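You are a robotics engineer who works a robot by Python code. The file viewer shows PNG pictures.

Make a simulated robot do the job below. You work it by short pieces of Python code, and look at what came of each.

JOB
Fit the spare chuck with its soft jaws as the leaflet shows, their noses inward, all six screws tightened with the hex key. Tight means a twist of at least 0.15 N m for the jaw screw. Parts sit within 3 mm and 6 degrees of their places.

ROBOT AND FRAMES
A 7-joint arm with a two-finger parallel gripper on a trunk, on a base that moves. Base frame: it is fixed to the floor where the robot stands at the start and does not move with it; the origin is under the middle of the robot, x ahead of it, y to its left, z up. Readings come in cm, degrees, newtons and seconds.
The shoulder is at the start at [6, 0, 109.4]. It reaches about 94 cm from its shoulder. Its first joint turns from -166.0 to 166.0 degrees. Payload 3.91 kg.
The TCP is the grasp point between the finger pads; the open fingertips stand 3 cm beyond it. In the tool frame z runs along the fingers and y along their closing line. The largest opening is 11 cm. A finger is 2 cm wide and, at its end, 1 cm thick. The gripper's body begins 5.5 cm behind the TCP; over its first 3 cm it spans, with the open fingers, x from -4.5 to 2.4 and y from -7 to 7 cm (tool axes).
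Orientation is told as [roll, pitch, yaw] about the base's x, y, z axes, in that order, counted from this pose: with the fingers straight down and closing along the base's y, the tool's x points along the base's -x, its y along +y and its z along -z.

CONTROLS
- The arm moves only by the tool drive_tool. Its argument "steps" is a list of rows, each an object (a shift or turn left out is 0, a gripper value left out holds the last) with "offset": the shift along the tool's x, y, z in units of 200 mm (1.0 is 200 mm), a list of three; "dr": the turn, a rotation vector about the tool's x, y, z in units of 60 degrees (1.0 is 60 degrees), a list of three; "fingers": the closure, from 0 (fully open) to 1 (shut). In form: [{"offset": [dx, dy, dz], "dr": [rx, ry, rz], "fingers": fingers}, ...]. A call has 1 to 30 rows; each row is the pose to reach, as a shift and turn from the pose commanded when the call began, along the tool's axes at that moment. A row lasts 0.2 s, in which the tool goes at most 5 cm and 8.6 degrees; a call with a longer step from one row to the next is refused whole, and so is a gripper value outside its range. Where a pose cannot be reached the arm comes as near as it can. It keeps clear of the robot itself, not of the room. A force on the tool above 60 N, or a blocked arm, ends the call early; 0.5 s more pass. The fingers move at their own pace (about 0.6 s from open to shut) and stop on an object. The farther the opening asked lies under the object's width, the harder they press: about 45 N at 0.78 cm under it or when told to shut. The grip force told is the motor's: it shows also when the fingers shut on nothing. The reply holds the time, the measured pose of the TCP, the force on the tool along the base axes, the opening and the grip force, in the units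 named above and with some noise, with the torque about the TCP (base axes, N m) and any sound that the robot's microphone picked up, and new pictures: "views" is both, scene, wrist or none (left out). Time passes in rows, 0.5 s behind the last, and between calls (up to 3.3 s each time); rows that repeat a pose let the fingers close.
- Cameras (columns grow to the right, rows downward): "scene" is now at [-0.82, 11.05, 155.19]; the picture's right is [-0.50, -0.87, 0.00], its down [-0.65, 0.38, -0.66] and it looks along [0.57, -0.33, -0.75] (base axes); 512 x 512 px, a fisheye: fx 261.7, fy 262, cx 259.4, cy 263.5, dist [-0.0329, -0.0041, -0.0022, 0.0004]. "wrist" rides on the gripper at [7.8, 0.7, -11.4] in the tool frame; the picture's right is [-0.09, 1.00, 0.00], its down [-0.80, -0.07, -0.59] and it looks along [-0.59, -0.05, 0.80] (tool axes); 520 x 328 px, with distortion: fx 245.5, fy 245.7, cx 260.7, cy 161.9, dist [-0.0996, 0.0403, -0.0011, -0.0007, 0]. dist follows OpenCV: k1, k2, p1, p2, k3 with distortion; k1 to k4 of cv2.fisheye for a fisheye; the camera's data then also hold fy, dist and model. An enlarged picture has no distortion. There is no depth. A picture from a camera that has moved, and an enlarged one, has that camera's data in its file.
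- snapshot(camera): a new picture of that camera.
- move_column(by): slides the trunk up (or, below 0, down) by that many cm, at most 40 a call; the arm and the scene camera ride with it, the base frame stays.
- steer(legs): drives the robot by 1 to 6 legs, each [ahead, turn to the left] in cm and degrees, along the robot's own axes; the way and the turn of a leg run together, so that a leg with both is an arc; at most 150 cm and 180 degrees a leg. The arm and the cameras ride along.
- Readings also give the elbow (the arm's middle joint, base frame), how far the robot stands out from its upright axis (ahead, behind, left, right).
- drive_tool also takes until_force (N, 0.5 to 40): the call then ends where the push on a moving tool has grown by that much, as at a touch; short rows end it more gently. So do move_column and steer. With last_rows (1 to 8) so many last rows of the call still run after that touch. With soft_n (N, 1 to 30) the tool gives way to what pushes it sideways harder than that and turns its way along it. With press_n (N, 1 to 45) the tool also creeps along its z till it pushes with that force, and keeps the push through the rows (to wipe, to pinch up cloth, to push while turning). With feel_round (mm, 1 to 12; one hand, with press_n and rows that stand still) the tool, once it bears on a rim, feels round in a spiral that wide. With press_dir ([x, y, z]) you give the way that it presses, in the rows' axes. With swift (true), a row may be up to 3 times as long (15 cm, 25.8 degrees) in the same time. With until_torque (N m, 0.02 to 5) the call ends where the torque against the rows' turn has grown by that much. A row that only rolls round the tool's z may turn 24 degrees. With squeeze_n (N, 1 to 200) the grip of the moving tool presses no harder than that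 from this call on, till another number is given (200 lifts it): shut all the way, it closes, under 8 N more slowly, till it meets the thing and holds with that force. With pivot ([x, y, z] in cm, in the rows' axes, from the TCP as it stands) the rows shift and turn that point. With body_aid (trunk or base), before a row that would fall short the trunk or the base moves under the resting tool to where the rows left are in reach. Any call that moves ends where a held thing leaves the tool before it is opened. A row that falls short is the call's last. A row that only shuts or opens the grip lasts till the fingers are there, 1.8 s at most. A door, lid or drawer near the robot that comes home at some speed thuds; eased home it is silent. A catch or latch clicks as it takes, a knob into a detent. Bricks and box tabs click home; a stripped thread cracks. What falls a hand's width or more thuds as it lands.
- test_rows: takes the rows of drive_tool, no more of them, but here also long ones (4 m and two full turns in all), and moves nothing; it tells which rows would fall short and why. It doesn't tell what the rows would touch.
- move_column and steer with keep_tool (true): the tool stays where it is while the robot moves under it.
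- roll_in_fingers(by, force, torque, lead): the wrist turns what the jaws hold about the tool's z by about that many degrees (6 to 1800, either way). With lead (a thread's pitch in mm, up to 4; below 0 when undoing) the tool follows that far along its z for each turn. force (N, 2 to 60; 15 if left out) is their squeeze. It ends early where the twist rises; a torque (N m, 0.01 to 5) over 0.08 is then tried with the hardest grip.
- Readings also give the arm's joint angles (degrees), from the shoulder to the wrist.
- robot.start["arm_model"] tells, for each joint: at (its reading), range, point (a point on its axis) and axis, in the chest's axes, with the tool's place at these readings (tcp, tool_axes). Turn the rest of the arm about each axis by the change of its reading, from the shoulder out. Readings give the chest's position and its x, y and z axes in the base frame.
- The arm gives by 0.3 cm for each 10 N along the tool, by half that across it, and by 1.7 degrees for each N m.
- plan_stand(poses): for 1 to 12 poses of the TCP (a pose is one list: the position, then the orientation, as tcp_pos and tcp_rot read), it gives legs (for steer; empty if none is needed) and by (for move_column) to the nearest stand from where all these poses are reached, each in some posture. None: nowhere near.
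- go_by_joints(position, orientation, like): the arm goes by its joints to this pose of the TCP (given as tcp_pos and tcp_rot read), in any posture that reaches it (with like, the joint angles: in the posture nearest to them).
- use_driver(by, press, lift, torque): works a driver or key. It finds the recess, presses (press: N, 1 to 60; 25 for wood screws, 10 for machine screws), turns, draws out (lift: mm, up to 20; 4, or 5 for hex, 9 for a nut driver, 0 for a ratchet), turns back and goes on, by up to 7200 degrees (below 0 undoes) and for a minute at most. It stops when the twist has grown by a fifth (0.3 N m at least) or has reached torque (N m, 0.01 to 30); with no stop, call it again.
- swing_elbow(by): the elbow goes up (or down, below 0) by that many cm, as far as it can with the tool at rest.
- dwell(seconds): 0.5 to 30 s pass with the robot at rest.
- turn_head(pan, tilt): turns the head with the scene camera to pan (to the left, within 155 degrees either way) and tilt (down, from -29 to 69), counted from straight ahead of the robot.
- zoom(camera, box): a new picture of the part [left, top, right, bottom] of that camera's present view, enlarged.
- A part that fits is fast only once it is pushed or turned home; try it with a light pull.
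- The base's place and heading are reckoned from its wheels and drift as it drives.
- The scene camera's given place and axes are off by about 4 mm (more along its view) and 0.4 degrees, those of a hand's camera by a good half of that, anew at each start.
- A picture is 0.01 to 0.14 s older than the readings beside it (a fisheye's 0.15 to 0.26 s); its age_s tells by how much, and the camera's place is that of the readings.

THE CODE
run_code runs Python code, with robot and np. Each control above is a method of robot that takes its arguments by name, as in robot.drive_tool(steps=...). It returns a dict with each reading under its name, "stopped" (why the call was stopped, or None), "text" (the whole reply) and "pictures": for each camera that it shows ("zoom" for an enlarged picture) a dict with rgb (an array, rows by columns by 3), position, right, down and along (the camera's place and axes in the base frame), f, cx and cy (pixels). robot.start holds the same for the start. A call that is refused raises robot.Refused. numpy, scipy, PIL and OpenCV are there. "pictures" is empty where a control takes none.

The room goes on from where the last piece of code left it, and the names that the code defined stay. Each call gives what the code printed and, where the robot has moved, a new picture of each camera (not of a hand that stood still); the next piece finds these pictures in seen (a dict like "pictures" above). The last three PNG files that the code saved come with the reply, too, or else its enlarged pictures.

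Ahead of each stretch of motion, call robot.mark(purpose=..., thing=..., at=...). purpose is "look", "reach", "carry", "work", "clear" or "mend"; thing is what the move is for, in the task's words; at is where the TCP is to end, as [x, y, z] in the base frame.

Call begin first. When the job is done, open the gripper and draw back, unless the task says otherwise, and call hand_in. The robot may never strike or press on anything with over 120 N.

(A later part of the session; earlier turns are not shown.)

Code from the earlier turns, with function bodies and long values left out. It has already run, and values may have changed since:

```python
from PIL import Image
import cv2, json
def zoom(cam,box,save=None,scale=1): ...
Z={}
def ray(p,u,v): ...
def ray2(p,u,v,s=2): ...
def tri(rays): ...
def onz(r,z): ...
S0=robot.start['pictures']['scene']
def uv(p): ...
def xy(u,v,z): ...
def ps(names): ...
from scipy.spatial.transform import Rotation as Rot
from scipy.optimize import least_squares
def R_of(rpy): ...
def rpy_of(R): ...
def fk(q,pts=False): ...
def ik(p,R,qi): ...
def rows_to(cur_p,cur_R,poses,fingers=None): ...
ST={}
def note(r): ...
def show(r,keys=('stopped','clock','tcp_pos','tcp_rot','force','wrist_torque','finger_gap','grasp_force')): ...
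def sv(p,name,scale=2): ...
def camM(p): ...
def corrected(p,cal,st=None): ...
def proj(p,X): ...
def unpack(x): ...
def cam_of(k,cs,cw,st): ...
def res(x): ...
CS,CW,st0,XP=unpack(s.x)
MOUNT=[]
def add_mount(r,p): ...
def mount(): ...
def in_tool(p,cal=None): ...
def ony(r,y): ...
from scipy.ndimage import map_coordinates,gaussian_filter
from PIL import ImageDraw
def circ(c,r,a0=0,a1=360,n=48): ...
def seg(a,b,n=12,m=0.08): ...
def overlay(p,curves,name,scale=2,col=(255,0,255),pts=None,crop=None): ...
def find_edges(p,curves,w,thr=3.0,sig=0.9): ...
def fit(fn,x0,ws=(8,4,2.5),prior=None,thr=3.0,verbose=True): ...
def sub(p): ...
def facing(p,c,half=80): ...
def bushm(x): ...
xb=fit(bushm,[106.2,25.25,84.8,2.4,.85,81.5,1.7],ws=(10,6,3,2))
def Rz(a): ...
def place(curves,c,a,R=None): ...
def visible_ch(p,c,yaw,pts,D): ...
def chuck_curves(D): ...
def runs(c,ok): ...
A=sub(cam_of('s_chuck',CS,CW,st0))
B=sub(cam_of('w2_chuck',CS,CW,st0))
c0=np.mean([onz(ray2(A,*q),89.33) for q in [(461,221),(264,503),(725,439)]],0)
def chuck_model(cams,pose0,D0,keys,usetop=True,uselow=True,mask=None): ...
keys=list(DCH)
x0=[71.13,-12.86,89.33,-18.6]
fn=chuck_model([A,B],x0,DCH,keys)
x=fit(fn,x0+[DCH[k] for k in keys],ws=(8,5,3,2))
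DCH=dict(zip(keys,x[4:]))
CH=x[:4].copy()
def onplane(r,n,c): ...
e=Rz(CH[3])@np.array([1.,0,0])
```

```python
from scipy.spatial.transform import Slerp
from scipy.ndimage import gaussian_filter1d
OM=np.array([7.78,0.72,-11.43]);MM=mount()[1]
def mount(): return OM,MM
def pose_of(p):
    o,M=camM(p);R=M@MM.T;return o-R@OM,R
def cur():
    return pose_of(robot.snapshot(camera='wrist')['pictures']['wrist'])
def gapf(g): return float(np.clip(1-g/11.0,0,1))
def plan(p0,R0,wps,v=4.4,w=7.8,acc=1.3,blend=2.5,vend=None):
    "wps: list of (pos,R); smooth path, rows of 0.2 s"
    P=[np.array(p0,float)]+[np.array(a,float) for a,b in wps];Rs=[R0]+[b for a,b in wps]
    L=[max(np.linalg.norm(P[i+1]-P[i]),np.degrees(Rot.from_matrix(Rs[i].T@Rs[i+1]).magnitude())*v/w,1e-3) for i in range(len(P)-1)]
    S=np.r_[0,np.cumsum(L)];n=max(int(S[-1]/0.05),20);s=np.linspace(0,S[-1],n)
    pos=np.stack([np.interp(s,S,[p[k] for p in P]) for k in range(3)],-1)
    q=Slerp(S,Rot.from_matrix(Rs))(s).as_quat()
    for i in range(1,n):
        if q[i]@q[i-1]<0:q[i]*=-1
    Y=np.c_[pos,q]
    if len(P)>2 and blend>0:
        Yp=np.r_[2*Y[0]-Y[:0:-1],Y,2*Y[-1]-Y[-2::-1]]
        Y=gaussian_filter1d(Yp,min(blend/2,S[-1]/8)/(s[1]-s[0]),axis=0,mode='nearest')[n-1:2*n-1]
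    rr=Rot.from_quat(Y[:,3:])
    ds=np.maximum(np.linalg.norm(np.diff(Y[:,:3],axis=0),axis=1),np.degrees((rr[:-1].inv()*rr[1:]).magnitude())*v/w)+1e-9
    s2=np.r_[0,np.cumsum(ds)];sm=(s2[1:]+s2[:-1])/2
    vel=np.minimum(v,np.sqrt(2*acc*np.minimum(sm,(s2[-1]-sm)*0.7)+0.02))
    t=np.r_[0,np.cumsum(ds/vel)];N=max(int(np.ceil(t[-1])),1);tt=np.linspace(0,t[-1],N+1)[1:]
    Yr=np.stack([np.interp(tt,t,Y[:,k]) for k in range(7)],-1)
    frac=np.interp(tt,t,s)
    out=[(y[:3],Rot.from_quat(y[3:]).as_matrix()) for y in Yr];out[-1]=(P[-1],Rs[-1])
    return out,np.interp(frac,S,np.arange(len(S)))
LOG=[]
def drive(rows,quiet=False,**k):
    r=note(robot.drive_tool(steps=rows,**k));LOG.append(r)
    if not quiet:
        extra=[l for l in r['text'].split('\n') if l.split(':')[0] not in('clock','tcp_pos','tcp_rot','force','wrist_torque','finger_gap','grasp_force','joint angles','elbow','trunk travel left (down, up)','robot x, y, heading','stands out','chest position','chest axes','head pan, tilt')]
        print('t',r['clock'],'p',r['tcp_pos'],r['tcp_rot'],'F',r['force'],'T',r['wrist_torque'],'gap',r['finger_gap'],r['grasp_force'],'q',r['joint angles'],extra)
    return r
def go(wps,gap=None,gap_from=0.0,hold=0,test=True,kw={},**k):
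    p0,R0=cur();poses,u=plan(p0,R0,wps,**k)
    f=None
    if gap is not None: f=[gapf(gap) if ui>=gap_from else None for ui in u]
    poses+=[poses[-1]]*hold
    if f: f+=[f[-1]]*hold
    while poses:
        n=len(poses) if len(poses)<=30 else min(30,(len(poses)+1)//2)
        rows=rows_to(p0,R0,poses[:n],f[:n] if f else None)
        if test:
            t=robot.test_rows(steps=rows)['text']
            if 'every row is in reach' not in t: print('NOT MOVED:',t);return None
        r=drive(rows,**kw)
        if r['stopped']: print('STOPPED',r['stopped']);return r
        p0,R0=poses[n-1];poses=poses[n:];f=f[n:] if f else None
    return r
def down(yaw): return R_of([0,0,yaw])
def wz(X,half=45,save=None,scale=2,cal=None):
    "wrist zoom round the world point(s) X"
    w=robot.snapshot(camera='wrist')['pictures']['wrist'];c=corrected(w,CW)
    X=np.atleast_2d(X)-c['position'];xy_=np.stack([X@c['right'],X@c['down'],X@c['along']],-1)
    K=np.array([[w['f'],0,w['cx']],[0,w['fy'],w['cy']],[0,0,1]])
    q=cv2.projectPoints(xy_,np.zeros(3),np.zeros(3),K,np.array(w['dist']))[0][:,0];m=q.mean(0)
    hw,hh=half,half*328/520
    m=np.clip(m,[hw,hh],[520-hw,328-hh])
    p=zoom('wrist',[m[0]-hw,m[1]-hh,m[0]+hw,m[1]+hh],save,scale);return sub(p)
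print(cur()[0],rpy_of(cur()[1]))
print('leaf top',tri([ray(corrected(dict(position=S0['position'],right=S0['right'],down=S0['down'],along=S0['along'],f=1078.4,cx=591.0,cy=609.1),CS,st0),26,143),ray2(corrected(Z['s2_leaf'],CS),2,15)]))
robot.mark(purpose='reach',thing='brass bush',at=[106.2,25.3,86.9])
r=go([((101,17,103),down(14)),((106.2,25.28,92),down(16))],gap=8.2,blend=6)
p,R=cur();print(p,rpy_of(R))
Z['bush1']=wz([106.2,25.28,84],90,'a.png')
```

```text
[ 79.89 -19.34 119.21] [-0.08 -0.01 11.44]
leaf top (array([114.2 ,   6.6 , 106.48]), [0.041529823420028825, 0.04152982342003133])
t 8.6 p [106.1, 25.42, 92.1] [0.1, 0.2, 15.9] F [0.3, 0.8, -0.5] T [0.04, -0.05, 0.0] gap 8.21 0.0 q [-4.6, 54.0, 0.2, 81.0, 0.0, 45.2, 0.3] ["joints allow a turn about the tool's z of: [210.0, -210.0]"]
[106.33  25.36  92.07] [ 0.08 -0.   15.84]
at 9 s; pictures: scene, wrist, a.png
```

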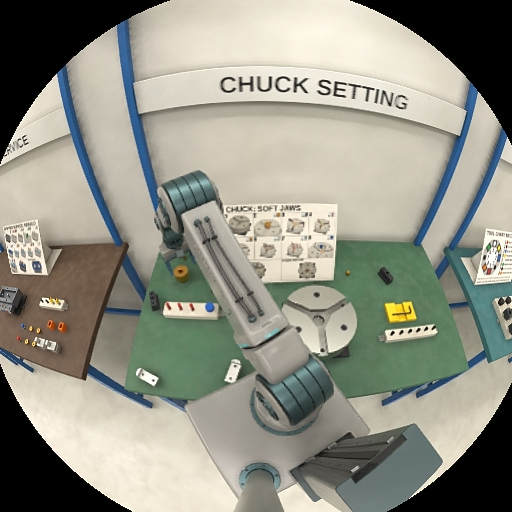

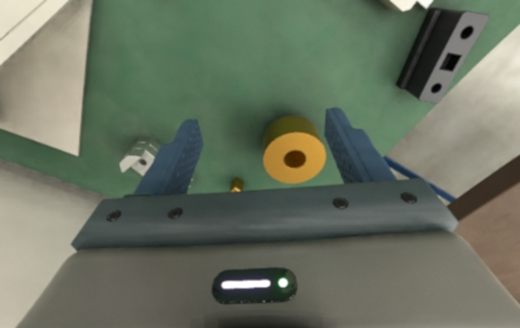

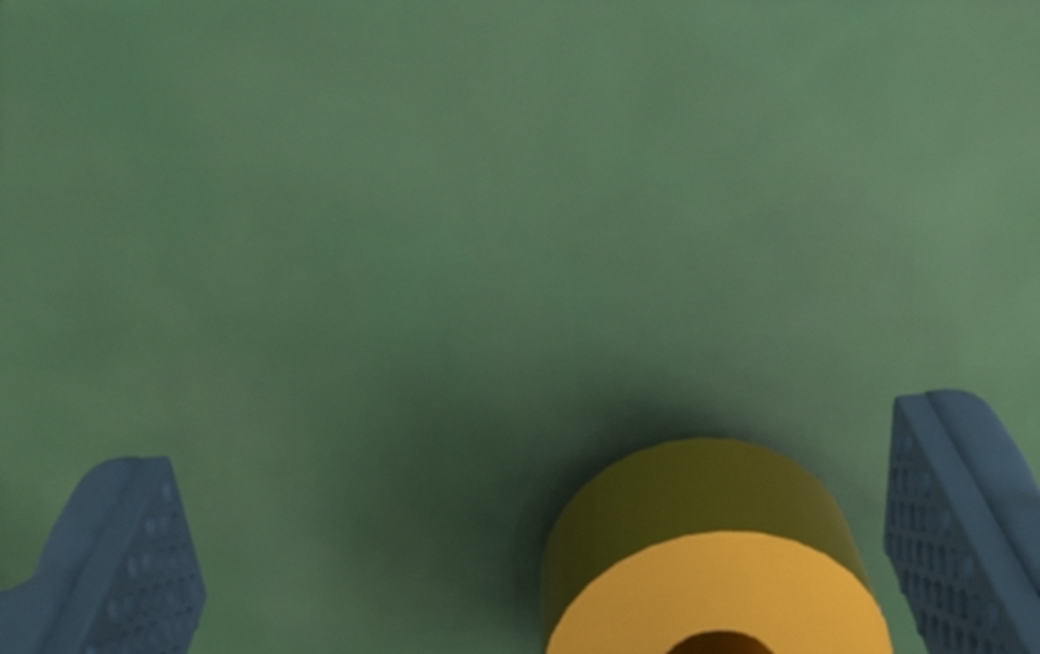

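```python
Z['s3_l']=zoom('scene',[145,240,230,325],'a.png',2)
Z['bush2']=zoom('wrist',[220,100,360,195],'b.png',2)
Z['s3_chuck']=zoom('scene',[278,278,363,363],'c.png',2)
print(Z['s3_l']['position'],Z['s2_l']['position'],Z['bush2']['position'])
print(tri([ray(corrected(seen['wrist'],CW),294,158),ray(corrected(seen['scene'],CS),181,270)]))
print(onz(ray(corrected(seen['wrist'],CW),294,158),84.84),onz(ray(corrected(seen['wrist'],CW),237,187),81.6),onz(ray(corrected(seen['wrist'],CW),467,32),83.2))
print(LOG[-1]['text'])
```

```text
[ 39.39  18.04 161.18] [ 39.43  18.03 161.18] [ 98.65  23.91 103.5 ]
(array([108.89,  27.86,  86.3 ]), [1.4010256458144879, 1.4010256458144785])
[111.05  29.47  84.84] [118.6   24.86  81.6 ] [98.06 40.09 83.2 ]
clock: 8.6
tcp_pos: [106.1, 25.42, 92.1]
tcp_rot: [0.1, 0.2, 15.9]
force: [0.3, 0.8, -0.5]
wrist_torque: [0.04, -0.05, 0.0]
finger_gap: 8.21
grasp_force: 0.0
joint angles: [-4.6, 54.0, 0.2, 81.0, 0.0, 45.2, 0.3]
elbow: [79.64, 17.89, 134.52]
joints allow a turn about the tool's z of: [210.0, -210.0]
trunk travel left (down, up): [-59.9, 1.1]
robot x, y, heading: [42.57, 7.35, 11.1]
stands out: [71.1, 25.5, 25.8, 25.8]
chest position: [42.33, 7.33, 115.41]
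chest axes: [[0.9802, 0.1981, 0.0], [-0.1981, 0.9802, -0.0001], [0.0, 0.0001, 1.0]]
head pan, tilt: [-30.0, 48.9]
at 9 s; pictures: a.png, b.png, c.png
```

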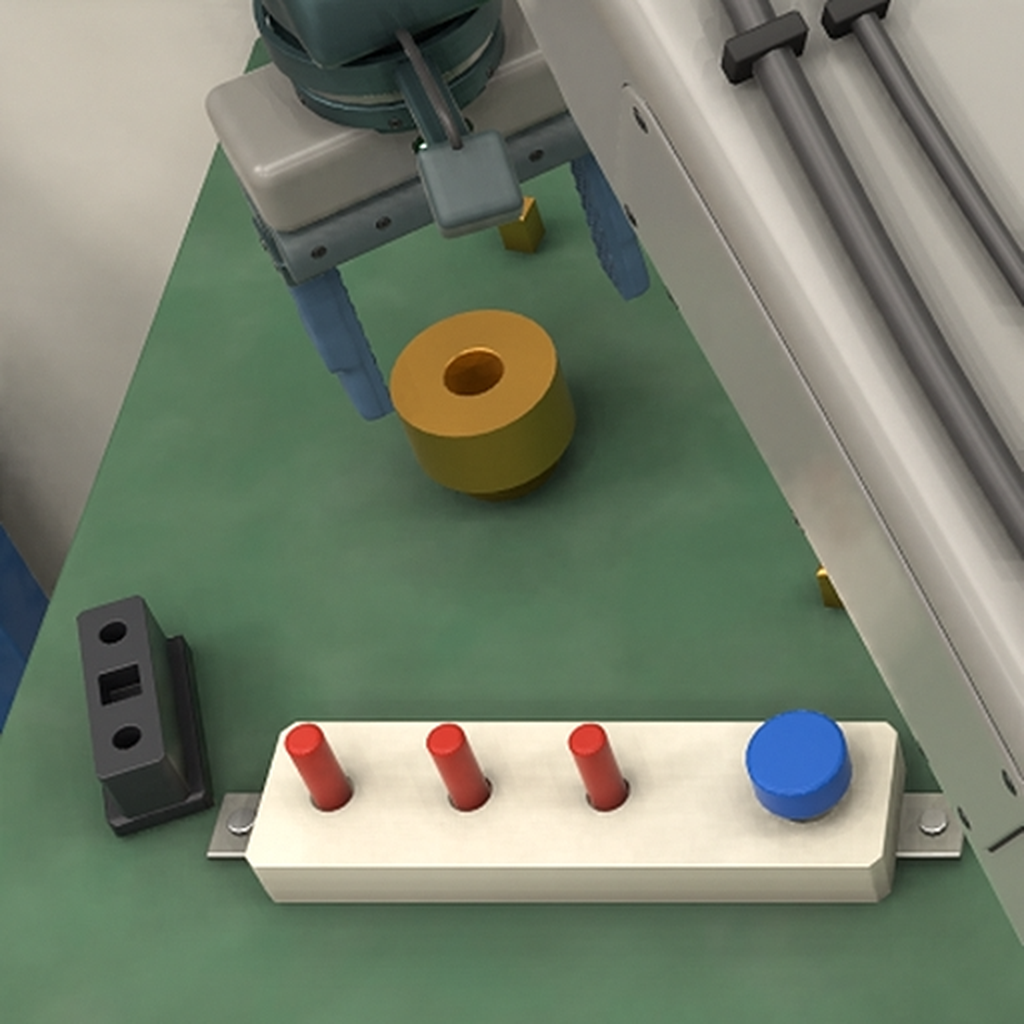

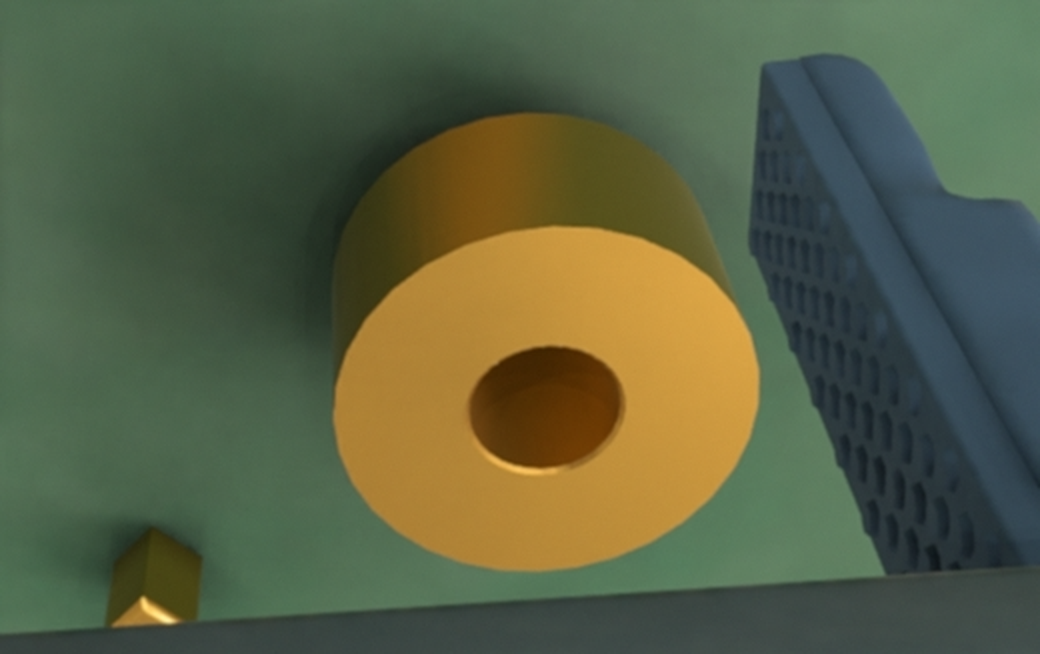

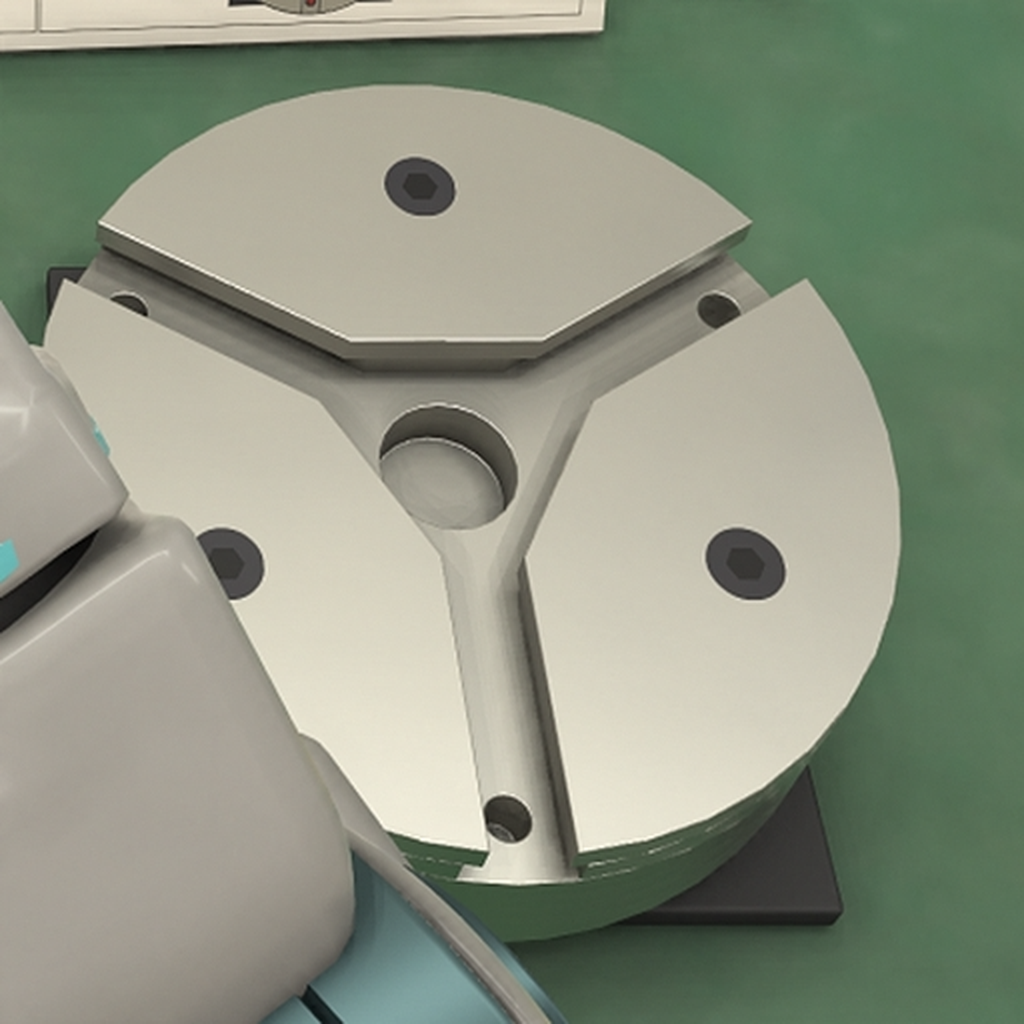

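```python
print(onz(ray2(corrected(Z['s3_l'],CS),473,372),84.84),onz(ray2(corrected(Z['bush2'],CW),546,409),84.84),Z['s3_l']['age_s'],Z['bush2']['age_s'])
r=note(robot.dwell(seconds=0.5));print(r['text'])
Z['s4_l']=zoom('scene',[145,240,230,325],'a.png',2)
Z['bush3']=zoom('wrist',[100,80,360,230],'b.png',2)
print(cur()[0],rpy_of(cur()[1]))
```

```text
[108.28  27.21  84.84] [111.18  29.57  84.84] 0.189 0.027
clock: 9.2
tcp_pos: [106.1, 25.4, 92.12]
tcp_rot: [0.2, 0.2, 15.9]
force: [-0.2, -0.1, -0.7]
mean force: [-0.04, -0.25, -0.26]
wrist_torque: [-0.01, 0.0, -0.01]
finger_gap: 8.21
grasp_force: 0.1
joint angles: [-4.6, 54.0, 0.2, 81.0, 0.0, 45.1, 0.2]
elbow: [80.0, 17.32, 134.59]
trunk travel left (down, up): [-59.9, 1.1]
robot x, y, heading: [42.57, 7.35, 11.1]
stands out: [71.1, 25.5, 25.8, 25.8]
chest position: [42.34, 7.33, 115.41]
chest axes: [[0.9802, 0.1981, -0.0001], [-0.1981, 0.9802, -0.0001], [0.0001, 0.0001, 1.0]]
head pan, tilt: [-30.0, 48.9]
[106.33  25.35  92.08] [ 0.09 -0.01 15.85]
at 9 s; pictures: scene, wrist, a.png, b.png
```

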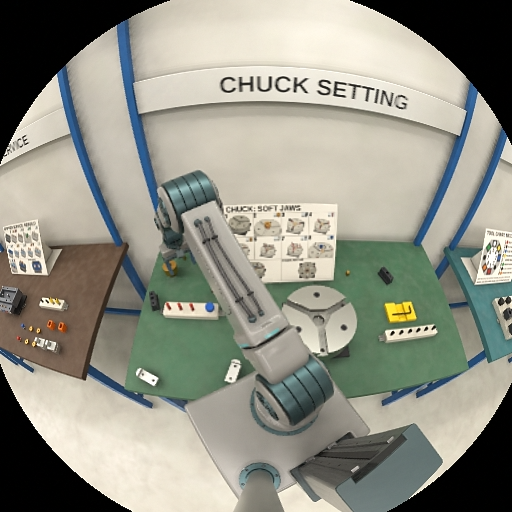

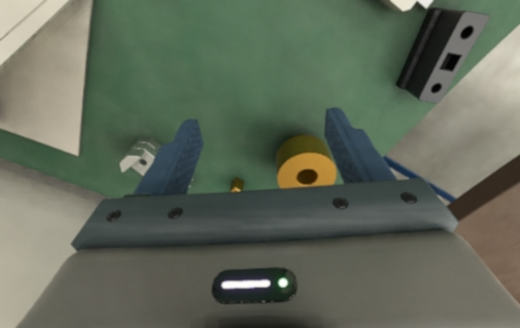

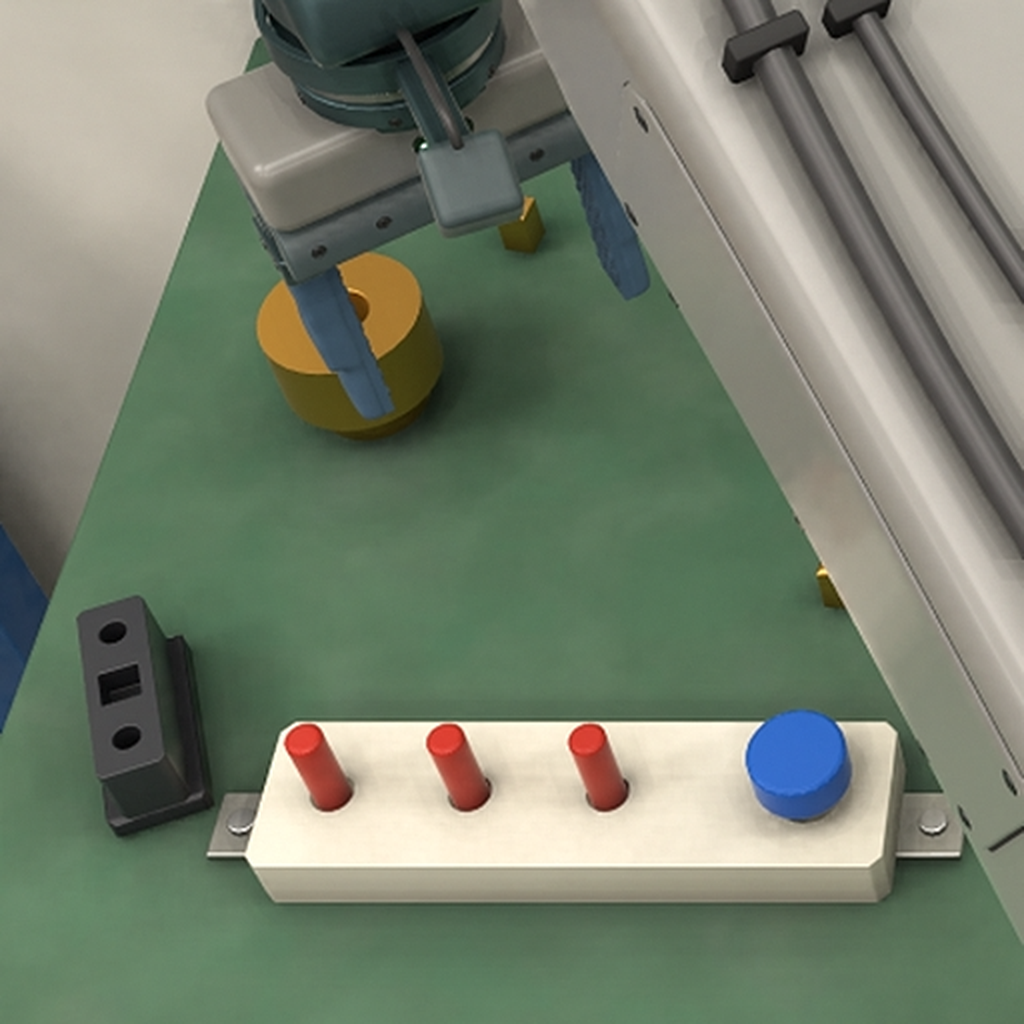

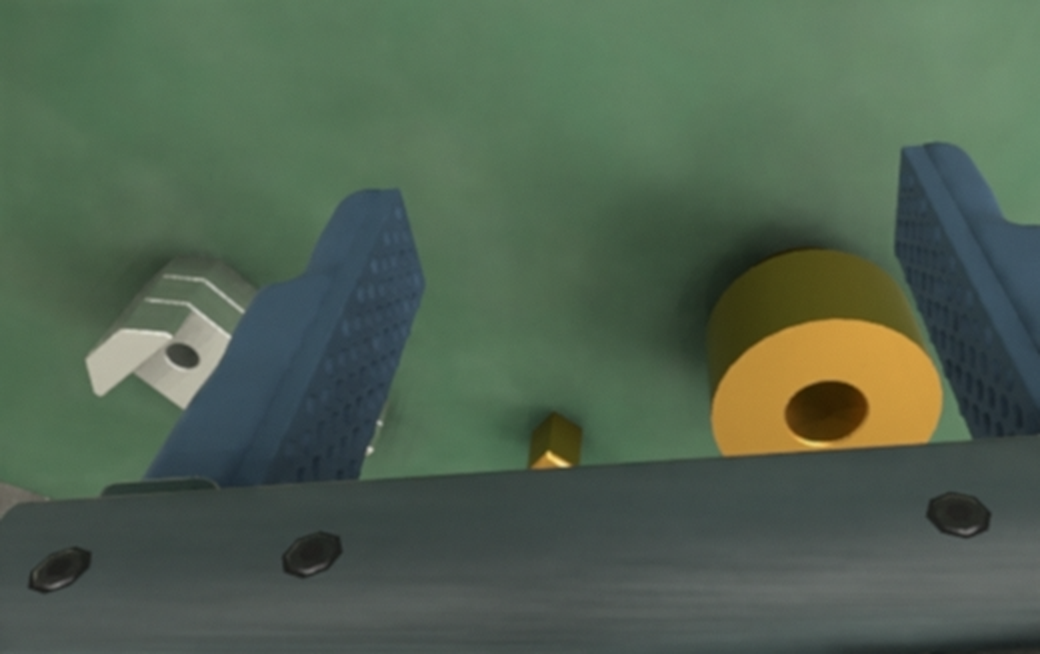

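```python
DB=dict(R=2.89,rh=1.02,H=4.82,hb=3.28)
def bush_curves(p,c,D=DB,R=None):
    c=np.array(c)
    a0,a1=facing(p,c,70)
    return [circ(c,D['R'],n=72),circ(c,D['rh'],n=36),circ(c-[0,0,D['hb']],D['R'],a0,a1,30)]
A=sub(corrected(Z['s4_l'],CS));Zb=wz([113.4,31.4,84],60);B=corrected(Zb,CW)
print(Z['s4_l']['age_s'],Zb['age_s'])
xa=fit(lambda x:[(A,bush_curves(A,[x[0],x[1],84.84]))],onz(ray2(A,340,313),84.84)[:2],ws=(8,4,2))
xw=fit(lambda x:[(B,bush_curves(B,x))],onz(ray2(corrected(Z['bush3'],CW),826,411),84.84),ws=(10,5,2))
overlay(B,bush_curves(B,xw),'a.png')
print(uv(xw),np.linalg.norm(xw[:2]-[48.2,8.5]), 'post',onz(ray2(A,330,82),80),'edge',uv(onz(ray2(A,150,330),80)))
```

```text
0.199 0.037
fit [112.696, 31.458] sd [0.011, 0.008] n 108 138 med 0.1
fit [112.94, 31.28, 84.998] sd [0.021, 0.011, 0.037] n 101 138 med 0.46
[97.52 64.99] 68.63056034773751 post [130.25  31.44  80.  ] edge [100.53  74.36]
at 9 s; pictures: a.png
```

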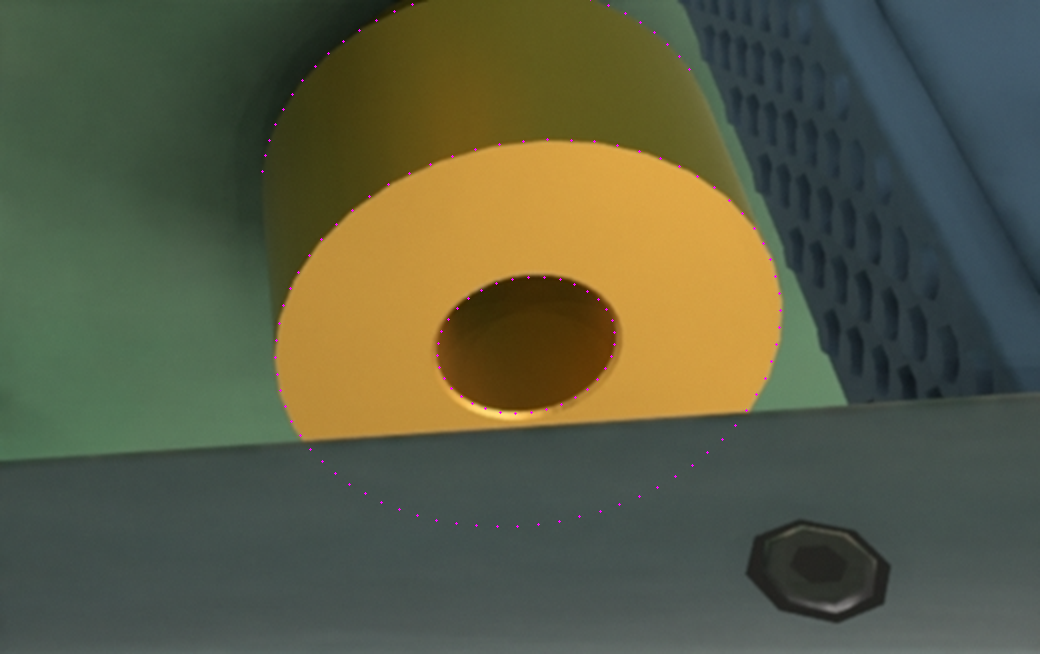

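```python
FING=[]
def fing_obs(gap):
    o=[]
    for sgn in(-1,1):
        t=in_tool(robot.snapshot(camera='wrist')['pictures']['wrist']);p0,R0=cur()
        o.append((sgn,gap,wz(p0+R0@np.array([0,sgn*gap/2,2.0]),44)))
    return o
FING+=fing_obs(8.21)
sv(FING[0][2],'a.png');sv(FING[1][2],'b.png')
```

```text
at 9 s; pictures: a.png, b.png
```

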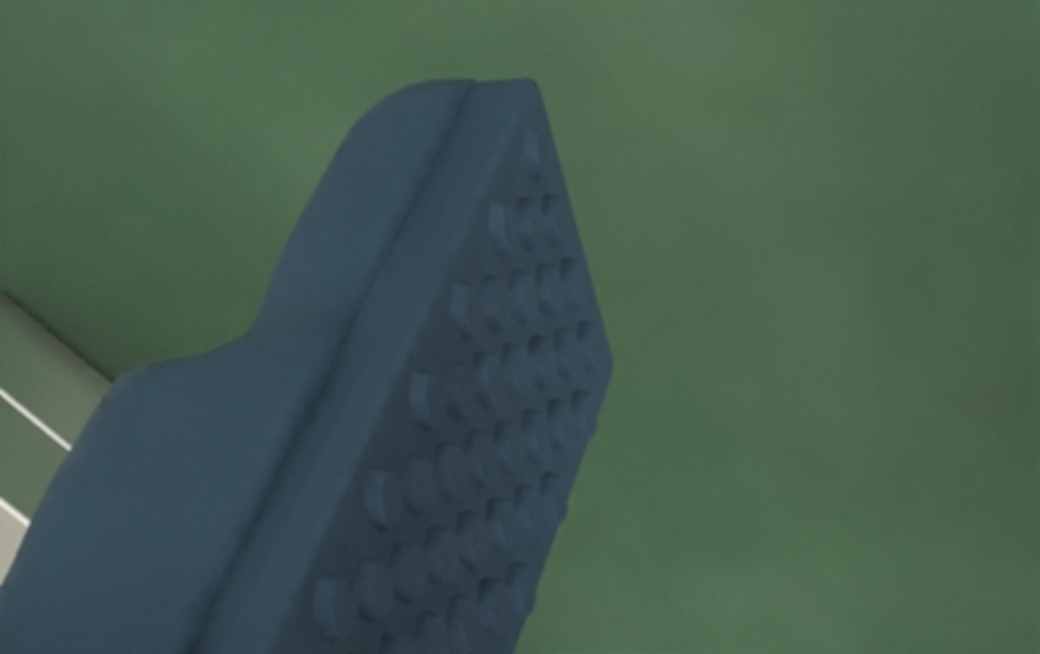

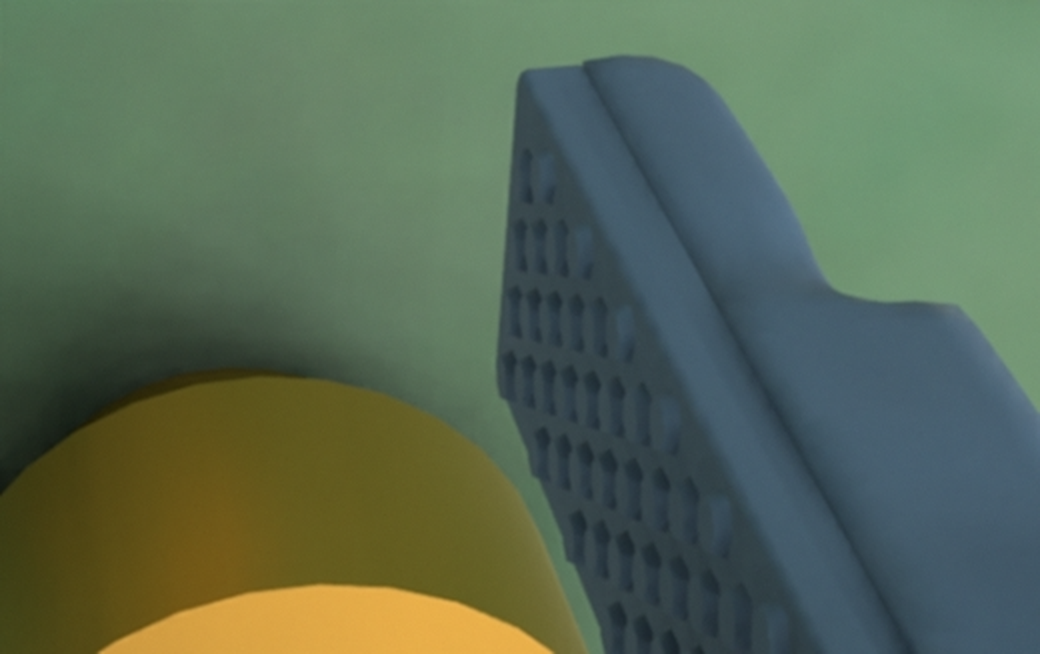

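```python
TIP=[(FING[0][2],-1,8.21,(537,78),(614,366)),(FING[1][2],1,8.21,(520,70),(496,378)),(Z['fL'],-1,10.98,(702,176),(743,304)),(Z['fR'],1,10.98,(290,112),(270,262))]
CW0=CW.copy()
def tipres(cal,hw,e,zt=3.0):
    r=[]
    for p,sg,g,a,b in TIP:
        c=in_tool(p,cal)
        r+=list((proj(c,[[hw,sg*(g/2+e),zt],[-hw,sg*(g/2+e),zt]])-((np.array([a,b])+.5)/2-.5)).ravel()/0.8)
    return np.array(r)
s=least_squares(lambda x:np.r_[tipres(x[:6],x[6],x[7]),(x[:6]-CW0)/[.25,.25,.3,.15,.15,.15],(x[7]-.03)/.05],np.r_[CW0,1,0.03])
print(np.round(s.x,3).tolist(),s.fun,'tool shift',MM@s.x[:3])
CW=s.x[:6].copy()
B=corrected(Zb,CW)
DB['rh']=1.08
xw=fit(lambda x:[(B,bush_curves(B,x))],xw,ws=(10,5,2))
robot.mark(purpose='reach',thing='brass bush',at=[xw[0],xw[1],87.0])
r=go([((xw[0],xw[1],89.5),down(16))])
Zb2=wz([xw[0],xw[1],84.5],70);B2=corrected(Zb2,CW)
xw2=fit(lambda x:[(B2,bush_curves(B2,x))],xw,ws=(12,5,2));overlay(B2,bush_curves(B2,xw2),'a.png');print(cur()[0],rpy_of(cur()[1]))
```

```text
[-0.096, 0.068, 0.187, 0.125, -0.148, -0.058, 0.951, 0.017] [-0.05 -0.75  0.11  0.28 -0.14  0.81  0.62 -1.35 -0.46 -0.26  0.26  1.03 -0.4   0.13 -0.44  1.21 -0.47  0.25  0.63 -0.08 -0.32  0.27 -0.27] tool shift [-0.16 -0.11  0.11]
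fit [113.098, 31.157, 84.96] sd [0.013, 0.007, 0.02] n 88 138 med 0.15
t 10.8 p [112.82, 31.31, 89.53] [0.1, 0.2, 15.9] F [-0.3, -0.4, -0.3] T [-0.02, 0.02, 0.0] gap 8.21 0.1 q [-7.8, 69.2, 0.1, 52.9, 0.1, 58.1, 3.3] ["joints allow a turn about the tool's z of: [190.0, -190.0]"]
fit [113.088, 31.247, 85.059] sd [0.005, 0.003, 0.011] n 114 138 med 0.28
[112.97  31.25  89.59] [ 0.01  0.06 15.95]
at 11 s; pictures: scene, wrist, a.png
```

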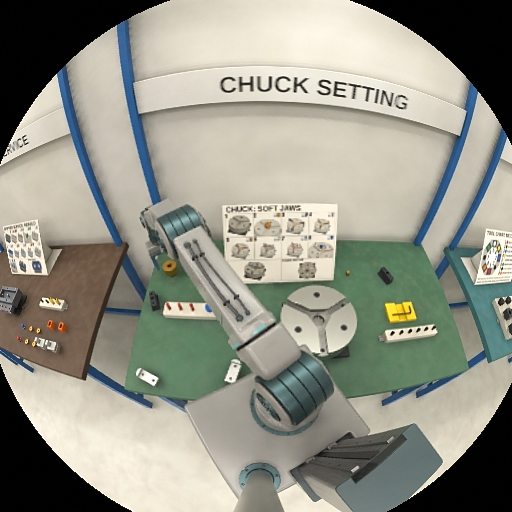

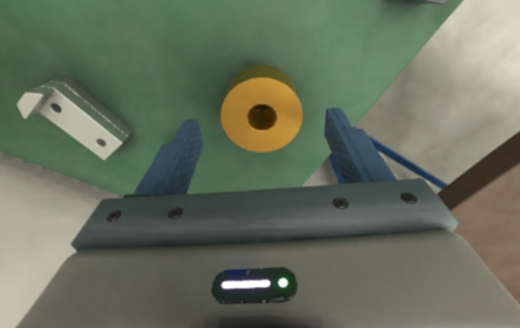

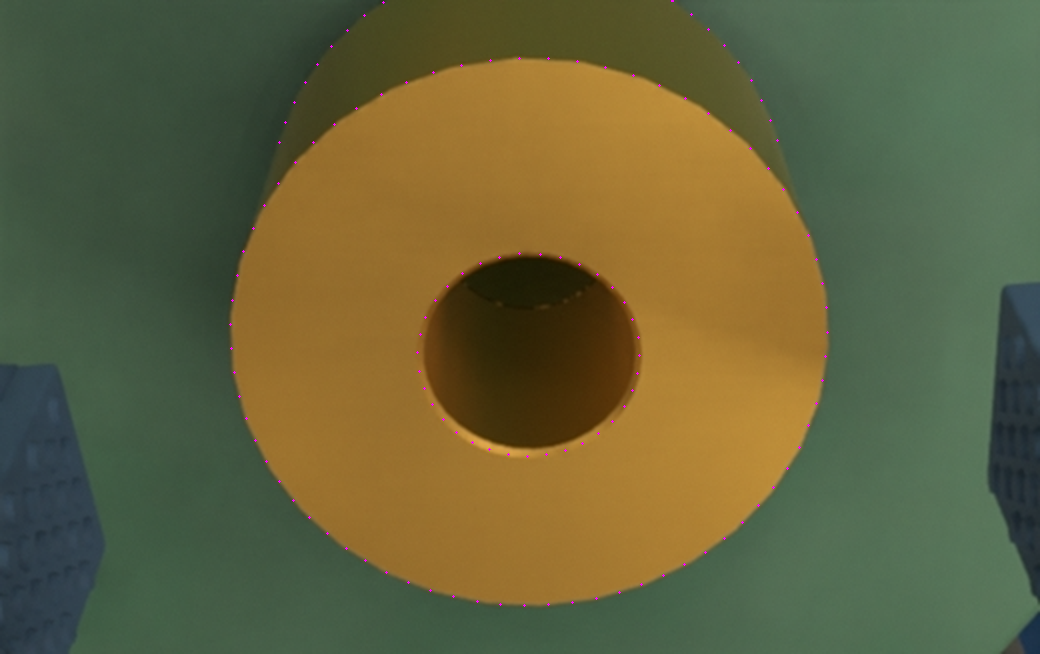

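```python
def bm(x):
    D=dict(DB,R=x[3],rh=x[4],hb=x[5]);return [(c,bush_curves(c,x[:3],D)) for c in (B,B2)]
xx=fit(bm,[*xw2,2.89,1.08,3.28],ws=(4,2))
def grasp(pos,R,squeeze=200,v=2.0,**k):
    p0,R0=cur();poses,u=plan(p0,R0,[(pos,R)],v=v,acc=1.0)
    n=len(poses);poses+=[poses[-1]]*2
    return drive(rows_to(p0,R0,poses,[None]*(n+1)+[1.0]),squeeze_n=squeeze,**k)
r=grasp((113.08,31.24,87.15),down(16))
PG=cur();print(PG[0])
Zg=wz([113.08,31.24,85],75,'a.png');Bg=corrected(Zg,CW)
xg=fit(lambda x:[(Bg,bush_curves(Bg,x))],xw2,ws=(8,4,2));print('in tool',PG[1].T@(xg-PG[0]))
if 5.4<r['finger_gap']<6.0:
    robot.mark(purpose='carry',thing='brass bush',at=[71.07,-12.84,92.5])
    r=go([((112,30,96),down(15)),((80,-3,100),down(-12)),((71.07,-12.84,97.2),down(-19))],blend=5)
    Zc=sub(zoom('wrist',[110,0,410,190],'b.png',2));p,R=cur();print(p,rpy_of(R))
```

```text
fit [113.229, 31.272, 84.76, 2.944, 1.077, 3.306] sd [0.007, 0.003, 0.013, 0.003, 0.005, 0.018] n 195 276 med 0.31
t 12.8 p [112.98, 31.13, 87.05] [-0.2, -0.3, 16.3] F [-0.5, -0.6, 1.3] T [0.06, 0.0, -0.03] gap 5.69 45.2 q [-7.9, 71.5, 0.0, 52.2, -0.1, 56.2, 3.0] ['mean force: [-0.24, -0.28, 0.57]', "joints allow a turn about the tool's z of: [190.0, -190.0]"]
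[113.06  31.22  87.13]
fit [113.117, 31.207, 85.002] sd [0.005, 0.003, 0.009] n 112 138 med 0.29
in tool [-0.04 -0.02  2.13]
t 17.2 p [70.87, -12.96, 97.05] [-0.2, 0.3, -19.1] F [-0.4, -0.1, -8.6] T [-0.04, -0.03, 0.05] gap 5.69 45.6 q [46.6, 20.6, -9.1, 141.7, 9.2, 18.4, -33.4] ["joints allow a turn about the tool's z of: [260.0, -210.0]"]
[ 70.88 -12.92  96.99] [ -0.31   0.17 -19.04]
at 17 s; pictures: scene, wrist, a.png, b.png
```

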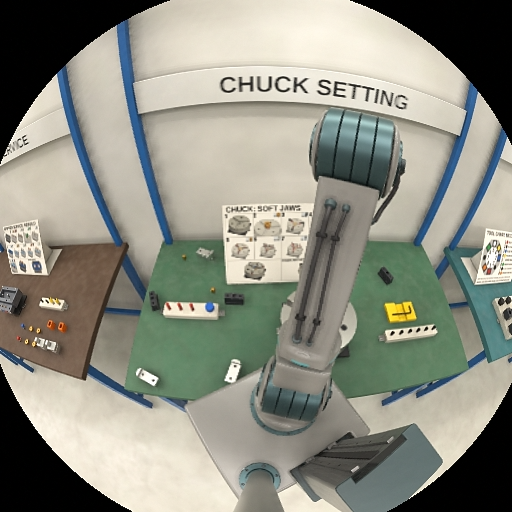

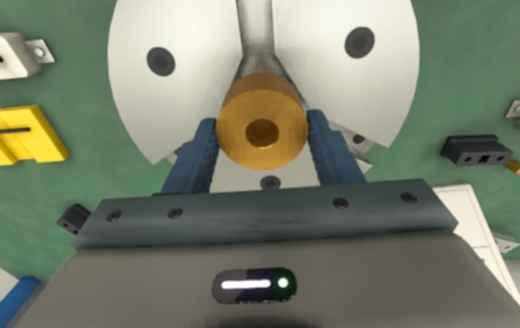

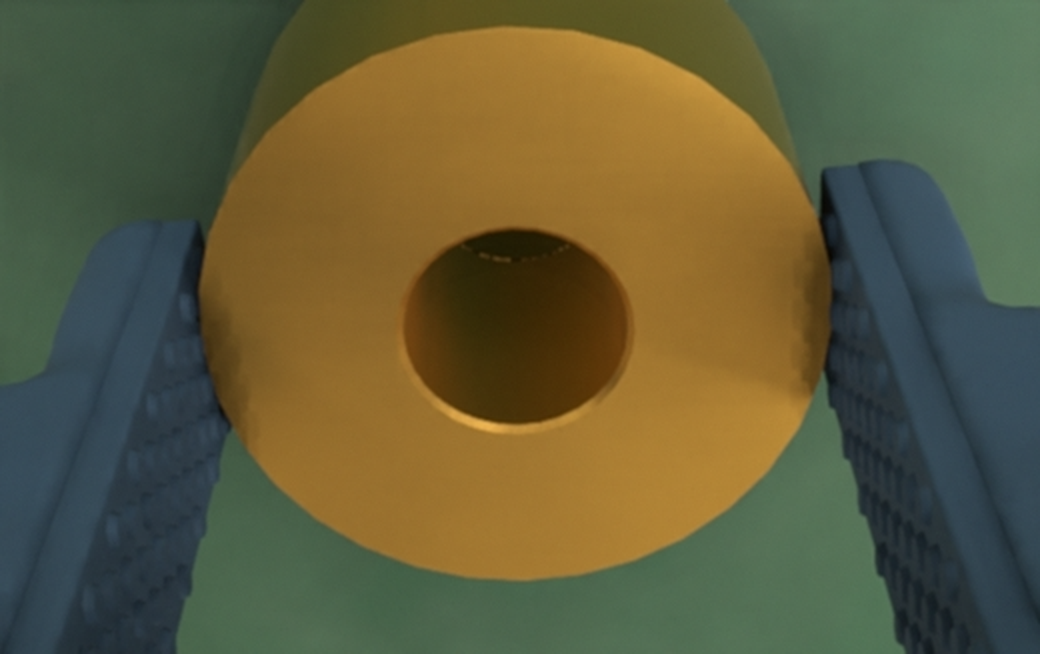

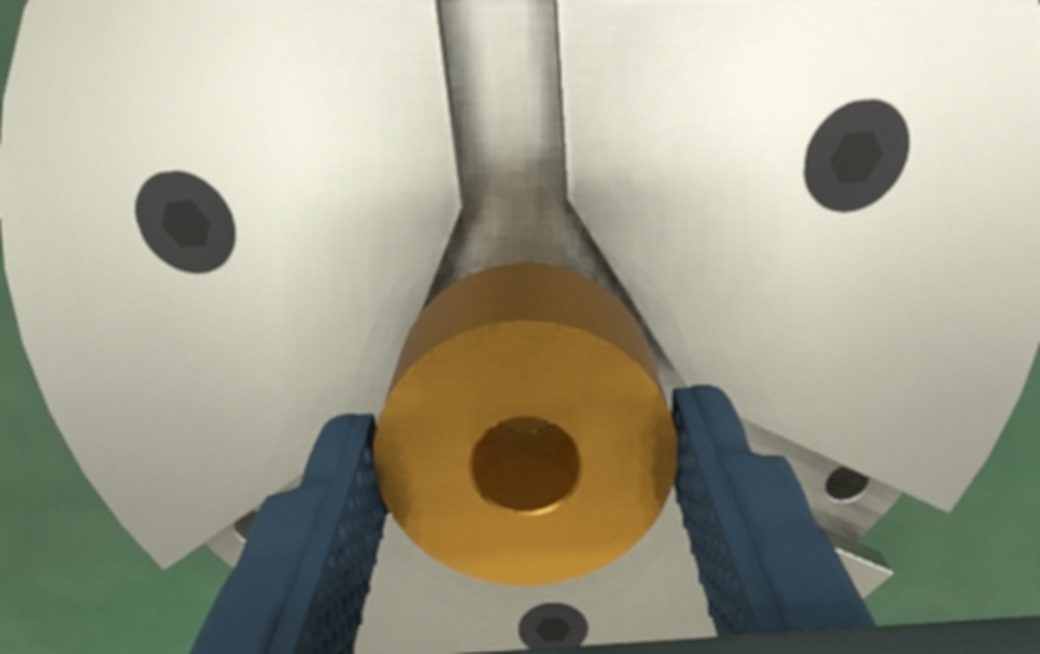

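```python
import itertools
def box(x,y,z): return np.array(list(itertools.product(x,y,z)),float)
def hand_hulls(p0,R0,gap,extra=[]):
    H=[box((-4.5,2.55),(-8,8),(-7,-5.3))]
    for sg in(-1,1):
        H+=[box((-1.15,1.15),(sg*(gap/2-.1),sg*(gap/2+1.15)),(0,3.12)),box((-1.3,1.3),(sg*(gap/2-.1),sg*(gap/2+1.9)),(-5.5,1.3)),box((-1.3,1.3),(sg*(gap/2-.1),sg*(gap/2+2.6)),(-5.5,-2))]
    return [h@R0.T+p0 for h in H]+list(extra)
def hull_mask(hulls,pad=3):
    def m(p,X):
        q=proj(p,X);ok=np.ones(len(q),bool)
        for h in hulls:
            c=cv2.convexHull(proj(p,h).astype(np.float32))
            ok&=np.array([cv2.pointPolygonTest(c,(float(a),float(b)),True)<-pad for a,b in q])
        return ok
    return m
p,R=cur();cb=p+R@np.array([-.04,-.02,2.15])
bh=np.r_[circ(cb,3.0),circ(cb-[0,0,3.4],3.0)]
mk=hull_mask(hand_hulls(p,R,5.7,[bh]))
ZS=[Zc]+[sub(zoom('wrist',b)) for b in ([100,20,230,175],[300,10,430,180],[205,0,315,100])]
ZS_bush=ZS
cams=[corrected(z,CW) for z in ZS]
DCH.update(d=2.2,rc=2.06)
fn=chuck_model(cams,CH,DCH,[],mask=mk);x1=fit(fn,CH,ws=(10,5,3,2))
keys=['w','f','R','rb','rh'];fn=chuck_model(cams,x1,DCH,keys,mask=mk)
x2=fit(fn,np.r_[x1,[DCH[k] for k in keys]],ws=(3,2),prior=[1,1,1,1,.1,.1,.001,.1,.1])
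overlay(*fn(x2)[0],'a.png')
Zg2=wz(cb,75);Bg=corrected(Zg2,CW)
def bt(x,c=Bg):
    k=bush_curves(c,(0,0,0),dict(DB,R=2.9,hb=3.25));a0,a1=facing(c,x[:3],60);k[2]=circ((0,0,-3.25),2.9,a0,a1,30)
    return [(c,place(k,x[:3],0,Rot.from_rotvec(np.radians([x[3],x[4],0])).as_matrix()))]
xg=fit(bt,[*cb,0,0],ws=(6,3,2));print('in tool',R.T@(xg[:3]-p));overlay(*bt(xg)[0],'b.png')
```

```text
fit [71.314, -13.052, 89.294, -18.871] sd [0.005, 0.003, 0.01, 0.038] n 255 259 med 0.24
fit [71.34, -13.065, 89.27, -18.872, 1.19, 3.044, 12.505, 8.551, 1.097] sd [0.007, 0.004, 0.011, 0.042, 0.006, 0.006, 0.001, 0.008, 0.004] n 217 217 med 0.23
fit [70.918, -12.965, 94.815, 0.194, 0.836] sd [0.006, 0.004, 0.012, 0.148, 0.158] n 100 138 med 0.24
in tool [-0.06 -0.02  2.18]
at 17 s; pictures: a.png, b.png
```

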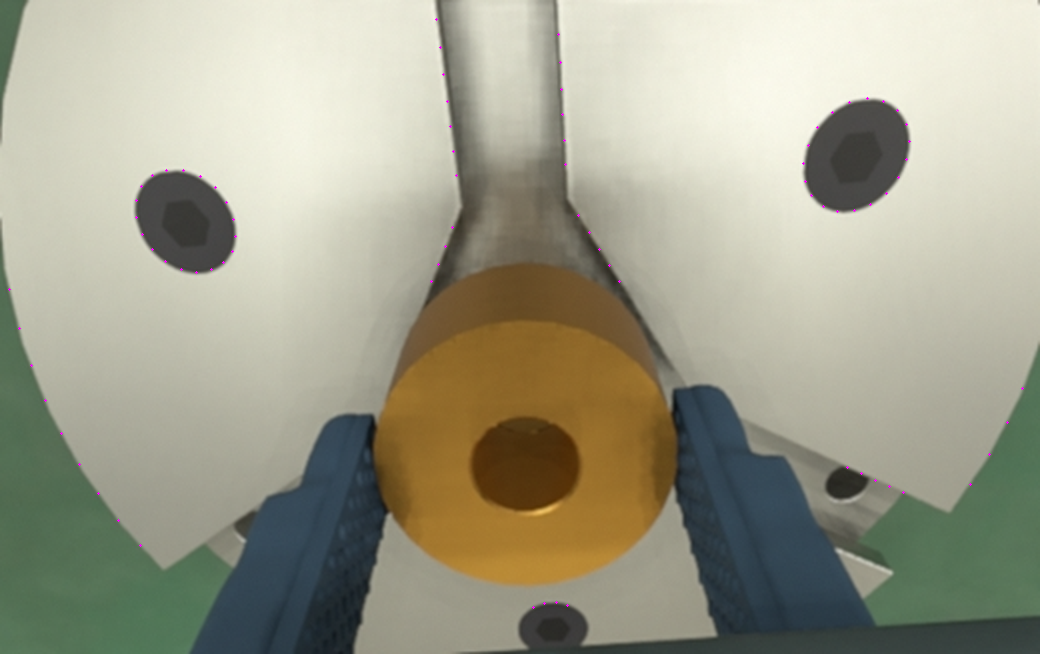

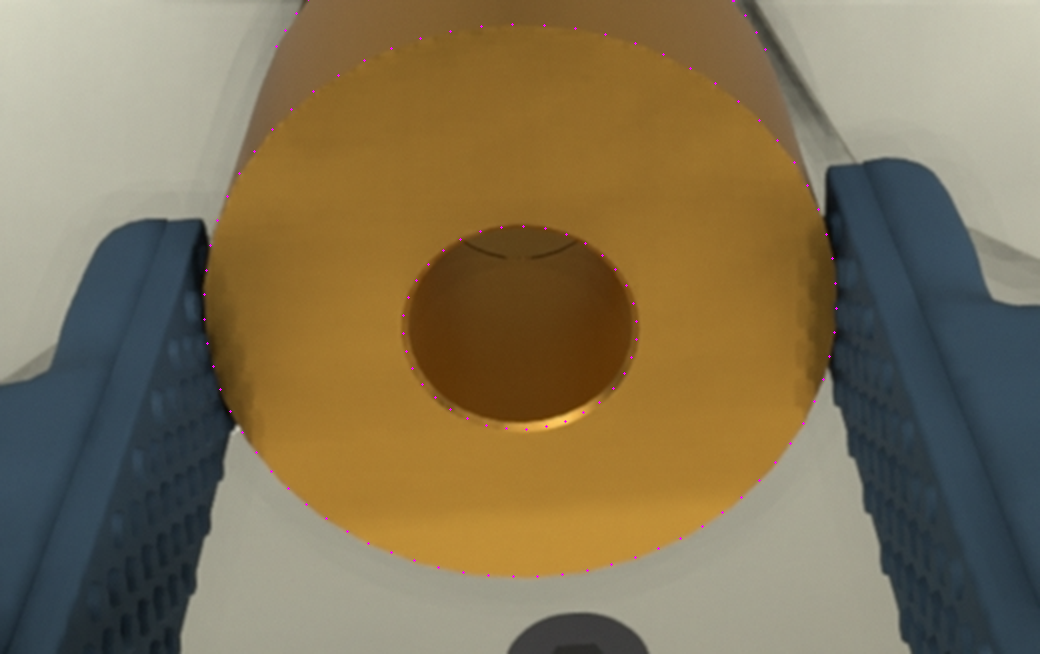

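```python
CH=np.array([71.33,-13.06,89.28,-18.87]);DCH.update(w=1.19,f=3.04,R=12.5,rb=8.54,rh=1.097)
def line(dp,step=0.5,R=None,first=None,hold=0):
    "rows for a straight move by dp (base axes) from the present pose"
    p0,R0=cur();dp=np.array(dp,float);poses=[];R=R0 if R is None else R
    s=p0
    if first is not None: s=p0+first;poses.append((s,R))
    n=max(int(np.ceil(np.linalg.norm(p0+dp-s)/step)),1)
    poses+=[(s+(p0+dp-s)*(i+1)/n,R) for i in range(n)]
    poses+=[poses[-1]]*hold
    return rows_to(p0,R0,poses)
Rt=down(-19);tgt=CH[:3]-Rt@np.array([-.04,-.02,0])
r=go([((tgt[0],tgt[1],95.1),Rt)],v=1.5)
p,R=cur();print(p,rpy_of(R))
err=CH[:3]-(p+R@np.array([-.04,-.02,6.0]));err[2]=0;print('err',err)
r=drive(line(err+[0,0,-3.1],0.45,first=err+[0,0,-.15]),until_force=12)
p,R=cur();print(p,rpy_of(R),r['stopped'])
wz(p+R@np.array([0,0,2.2]),110,'a.png');
```

```text
t 18.2 p [71.3, -12.95, 95.21] [0.4, 0.2, -19.0] F [-0.1, -2.0, -7.2] T [0.0, -0.04, -0.01] gap 5.69 45.3 q [48.3, 24.1, -6.9, 140.9, 11.0, 15.7, -34.7] ["joints allow a turn about the tool's z of: [270.0, -220.0]"]
[ 71.42 -13.    95.35] [  0.19   0.14 -18.98]
err [-0.11 -0.06  0.  ]
t 20.5 p [71.23, -13.11, 92.87] [0.3, 0.3, -19.0] F [-0.6, -0.1, -5.2] T [-0.08, -0.01, 0.01] gap 5.69 45.2 q [50.3, 28.5, -4.7, 140.9, 12.0, 11.2, -35.8] ["joints allow a turn about the tool's z of: [270.0, -220.0]", "stopped in row 8: the force on the tool changed by as much as was asked; the commanded pose now lies on the row's line, as far along as the tool got"]
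[ 71.29 -13.08  92.75] [  0.16   0.18 -19.03] stopped in row 8: the force on the tool changed by as much as was asked; the commanded pose now lies on the row's line, as far along as the tool got
at 21 s; pictures: scene, wrist, a.png
```

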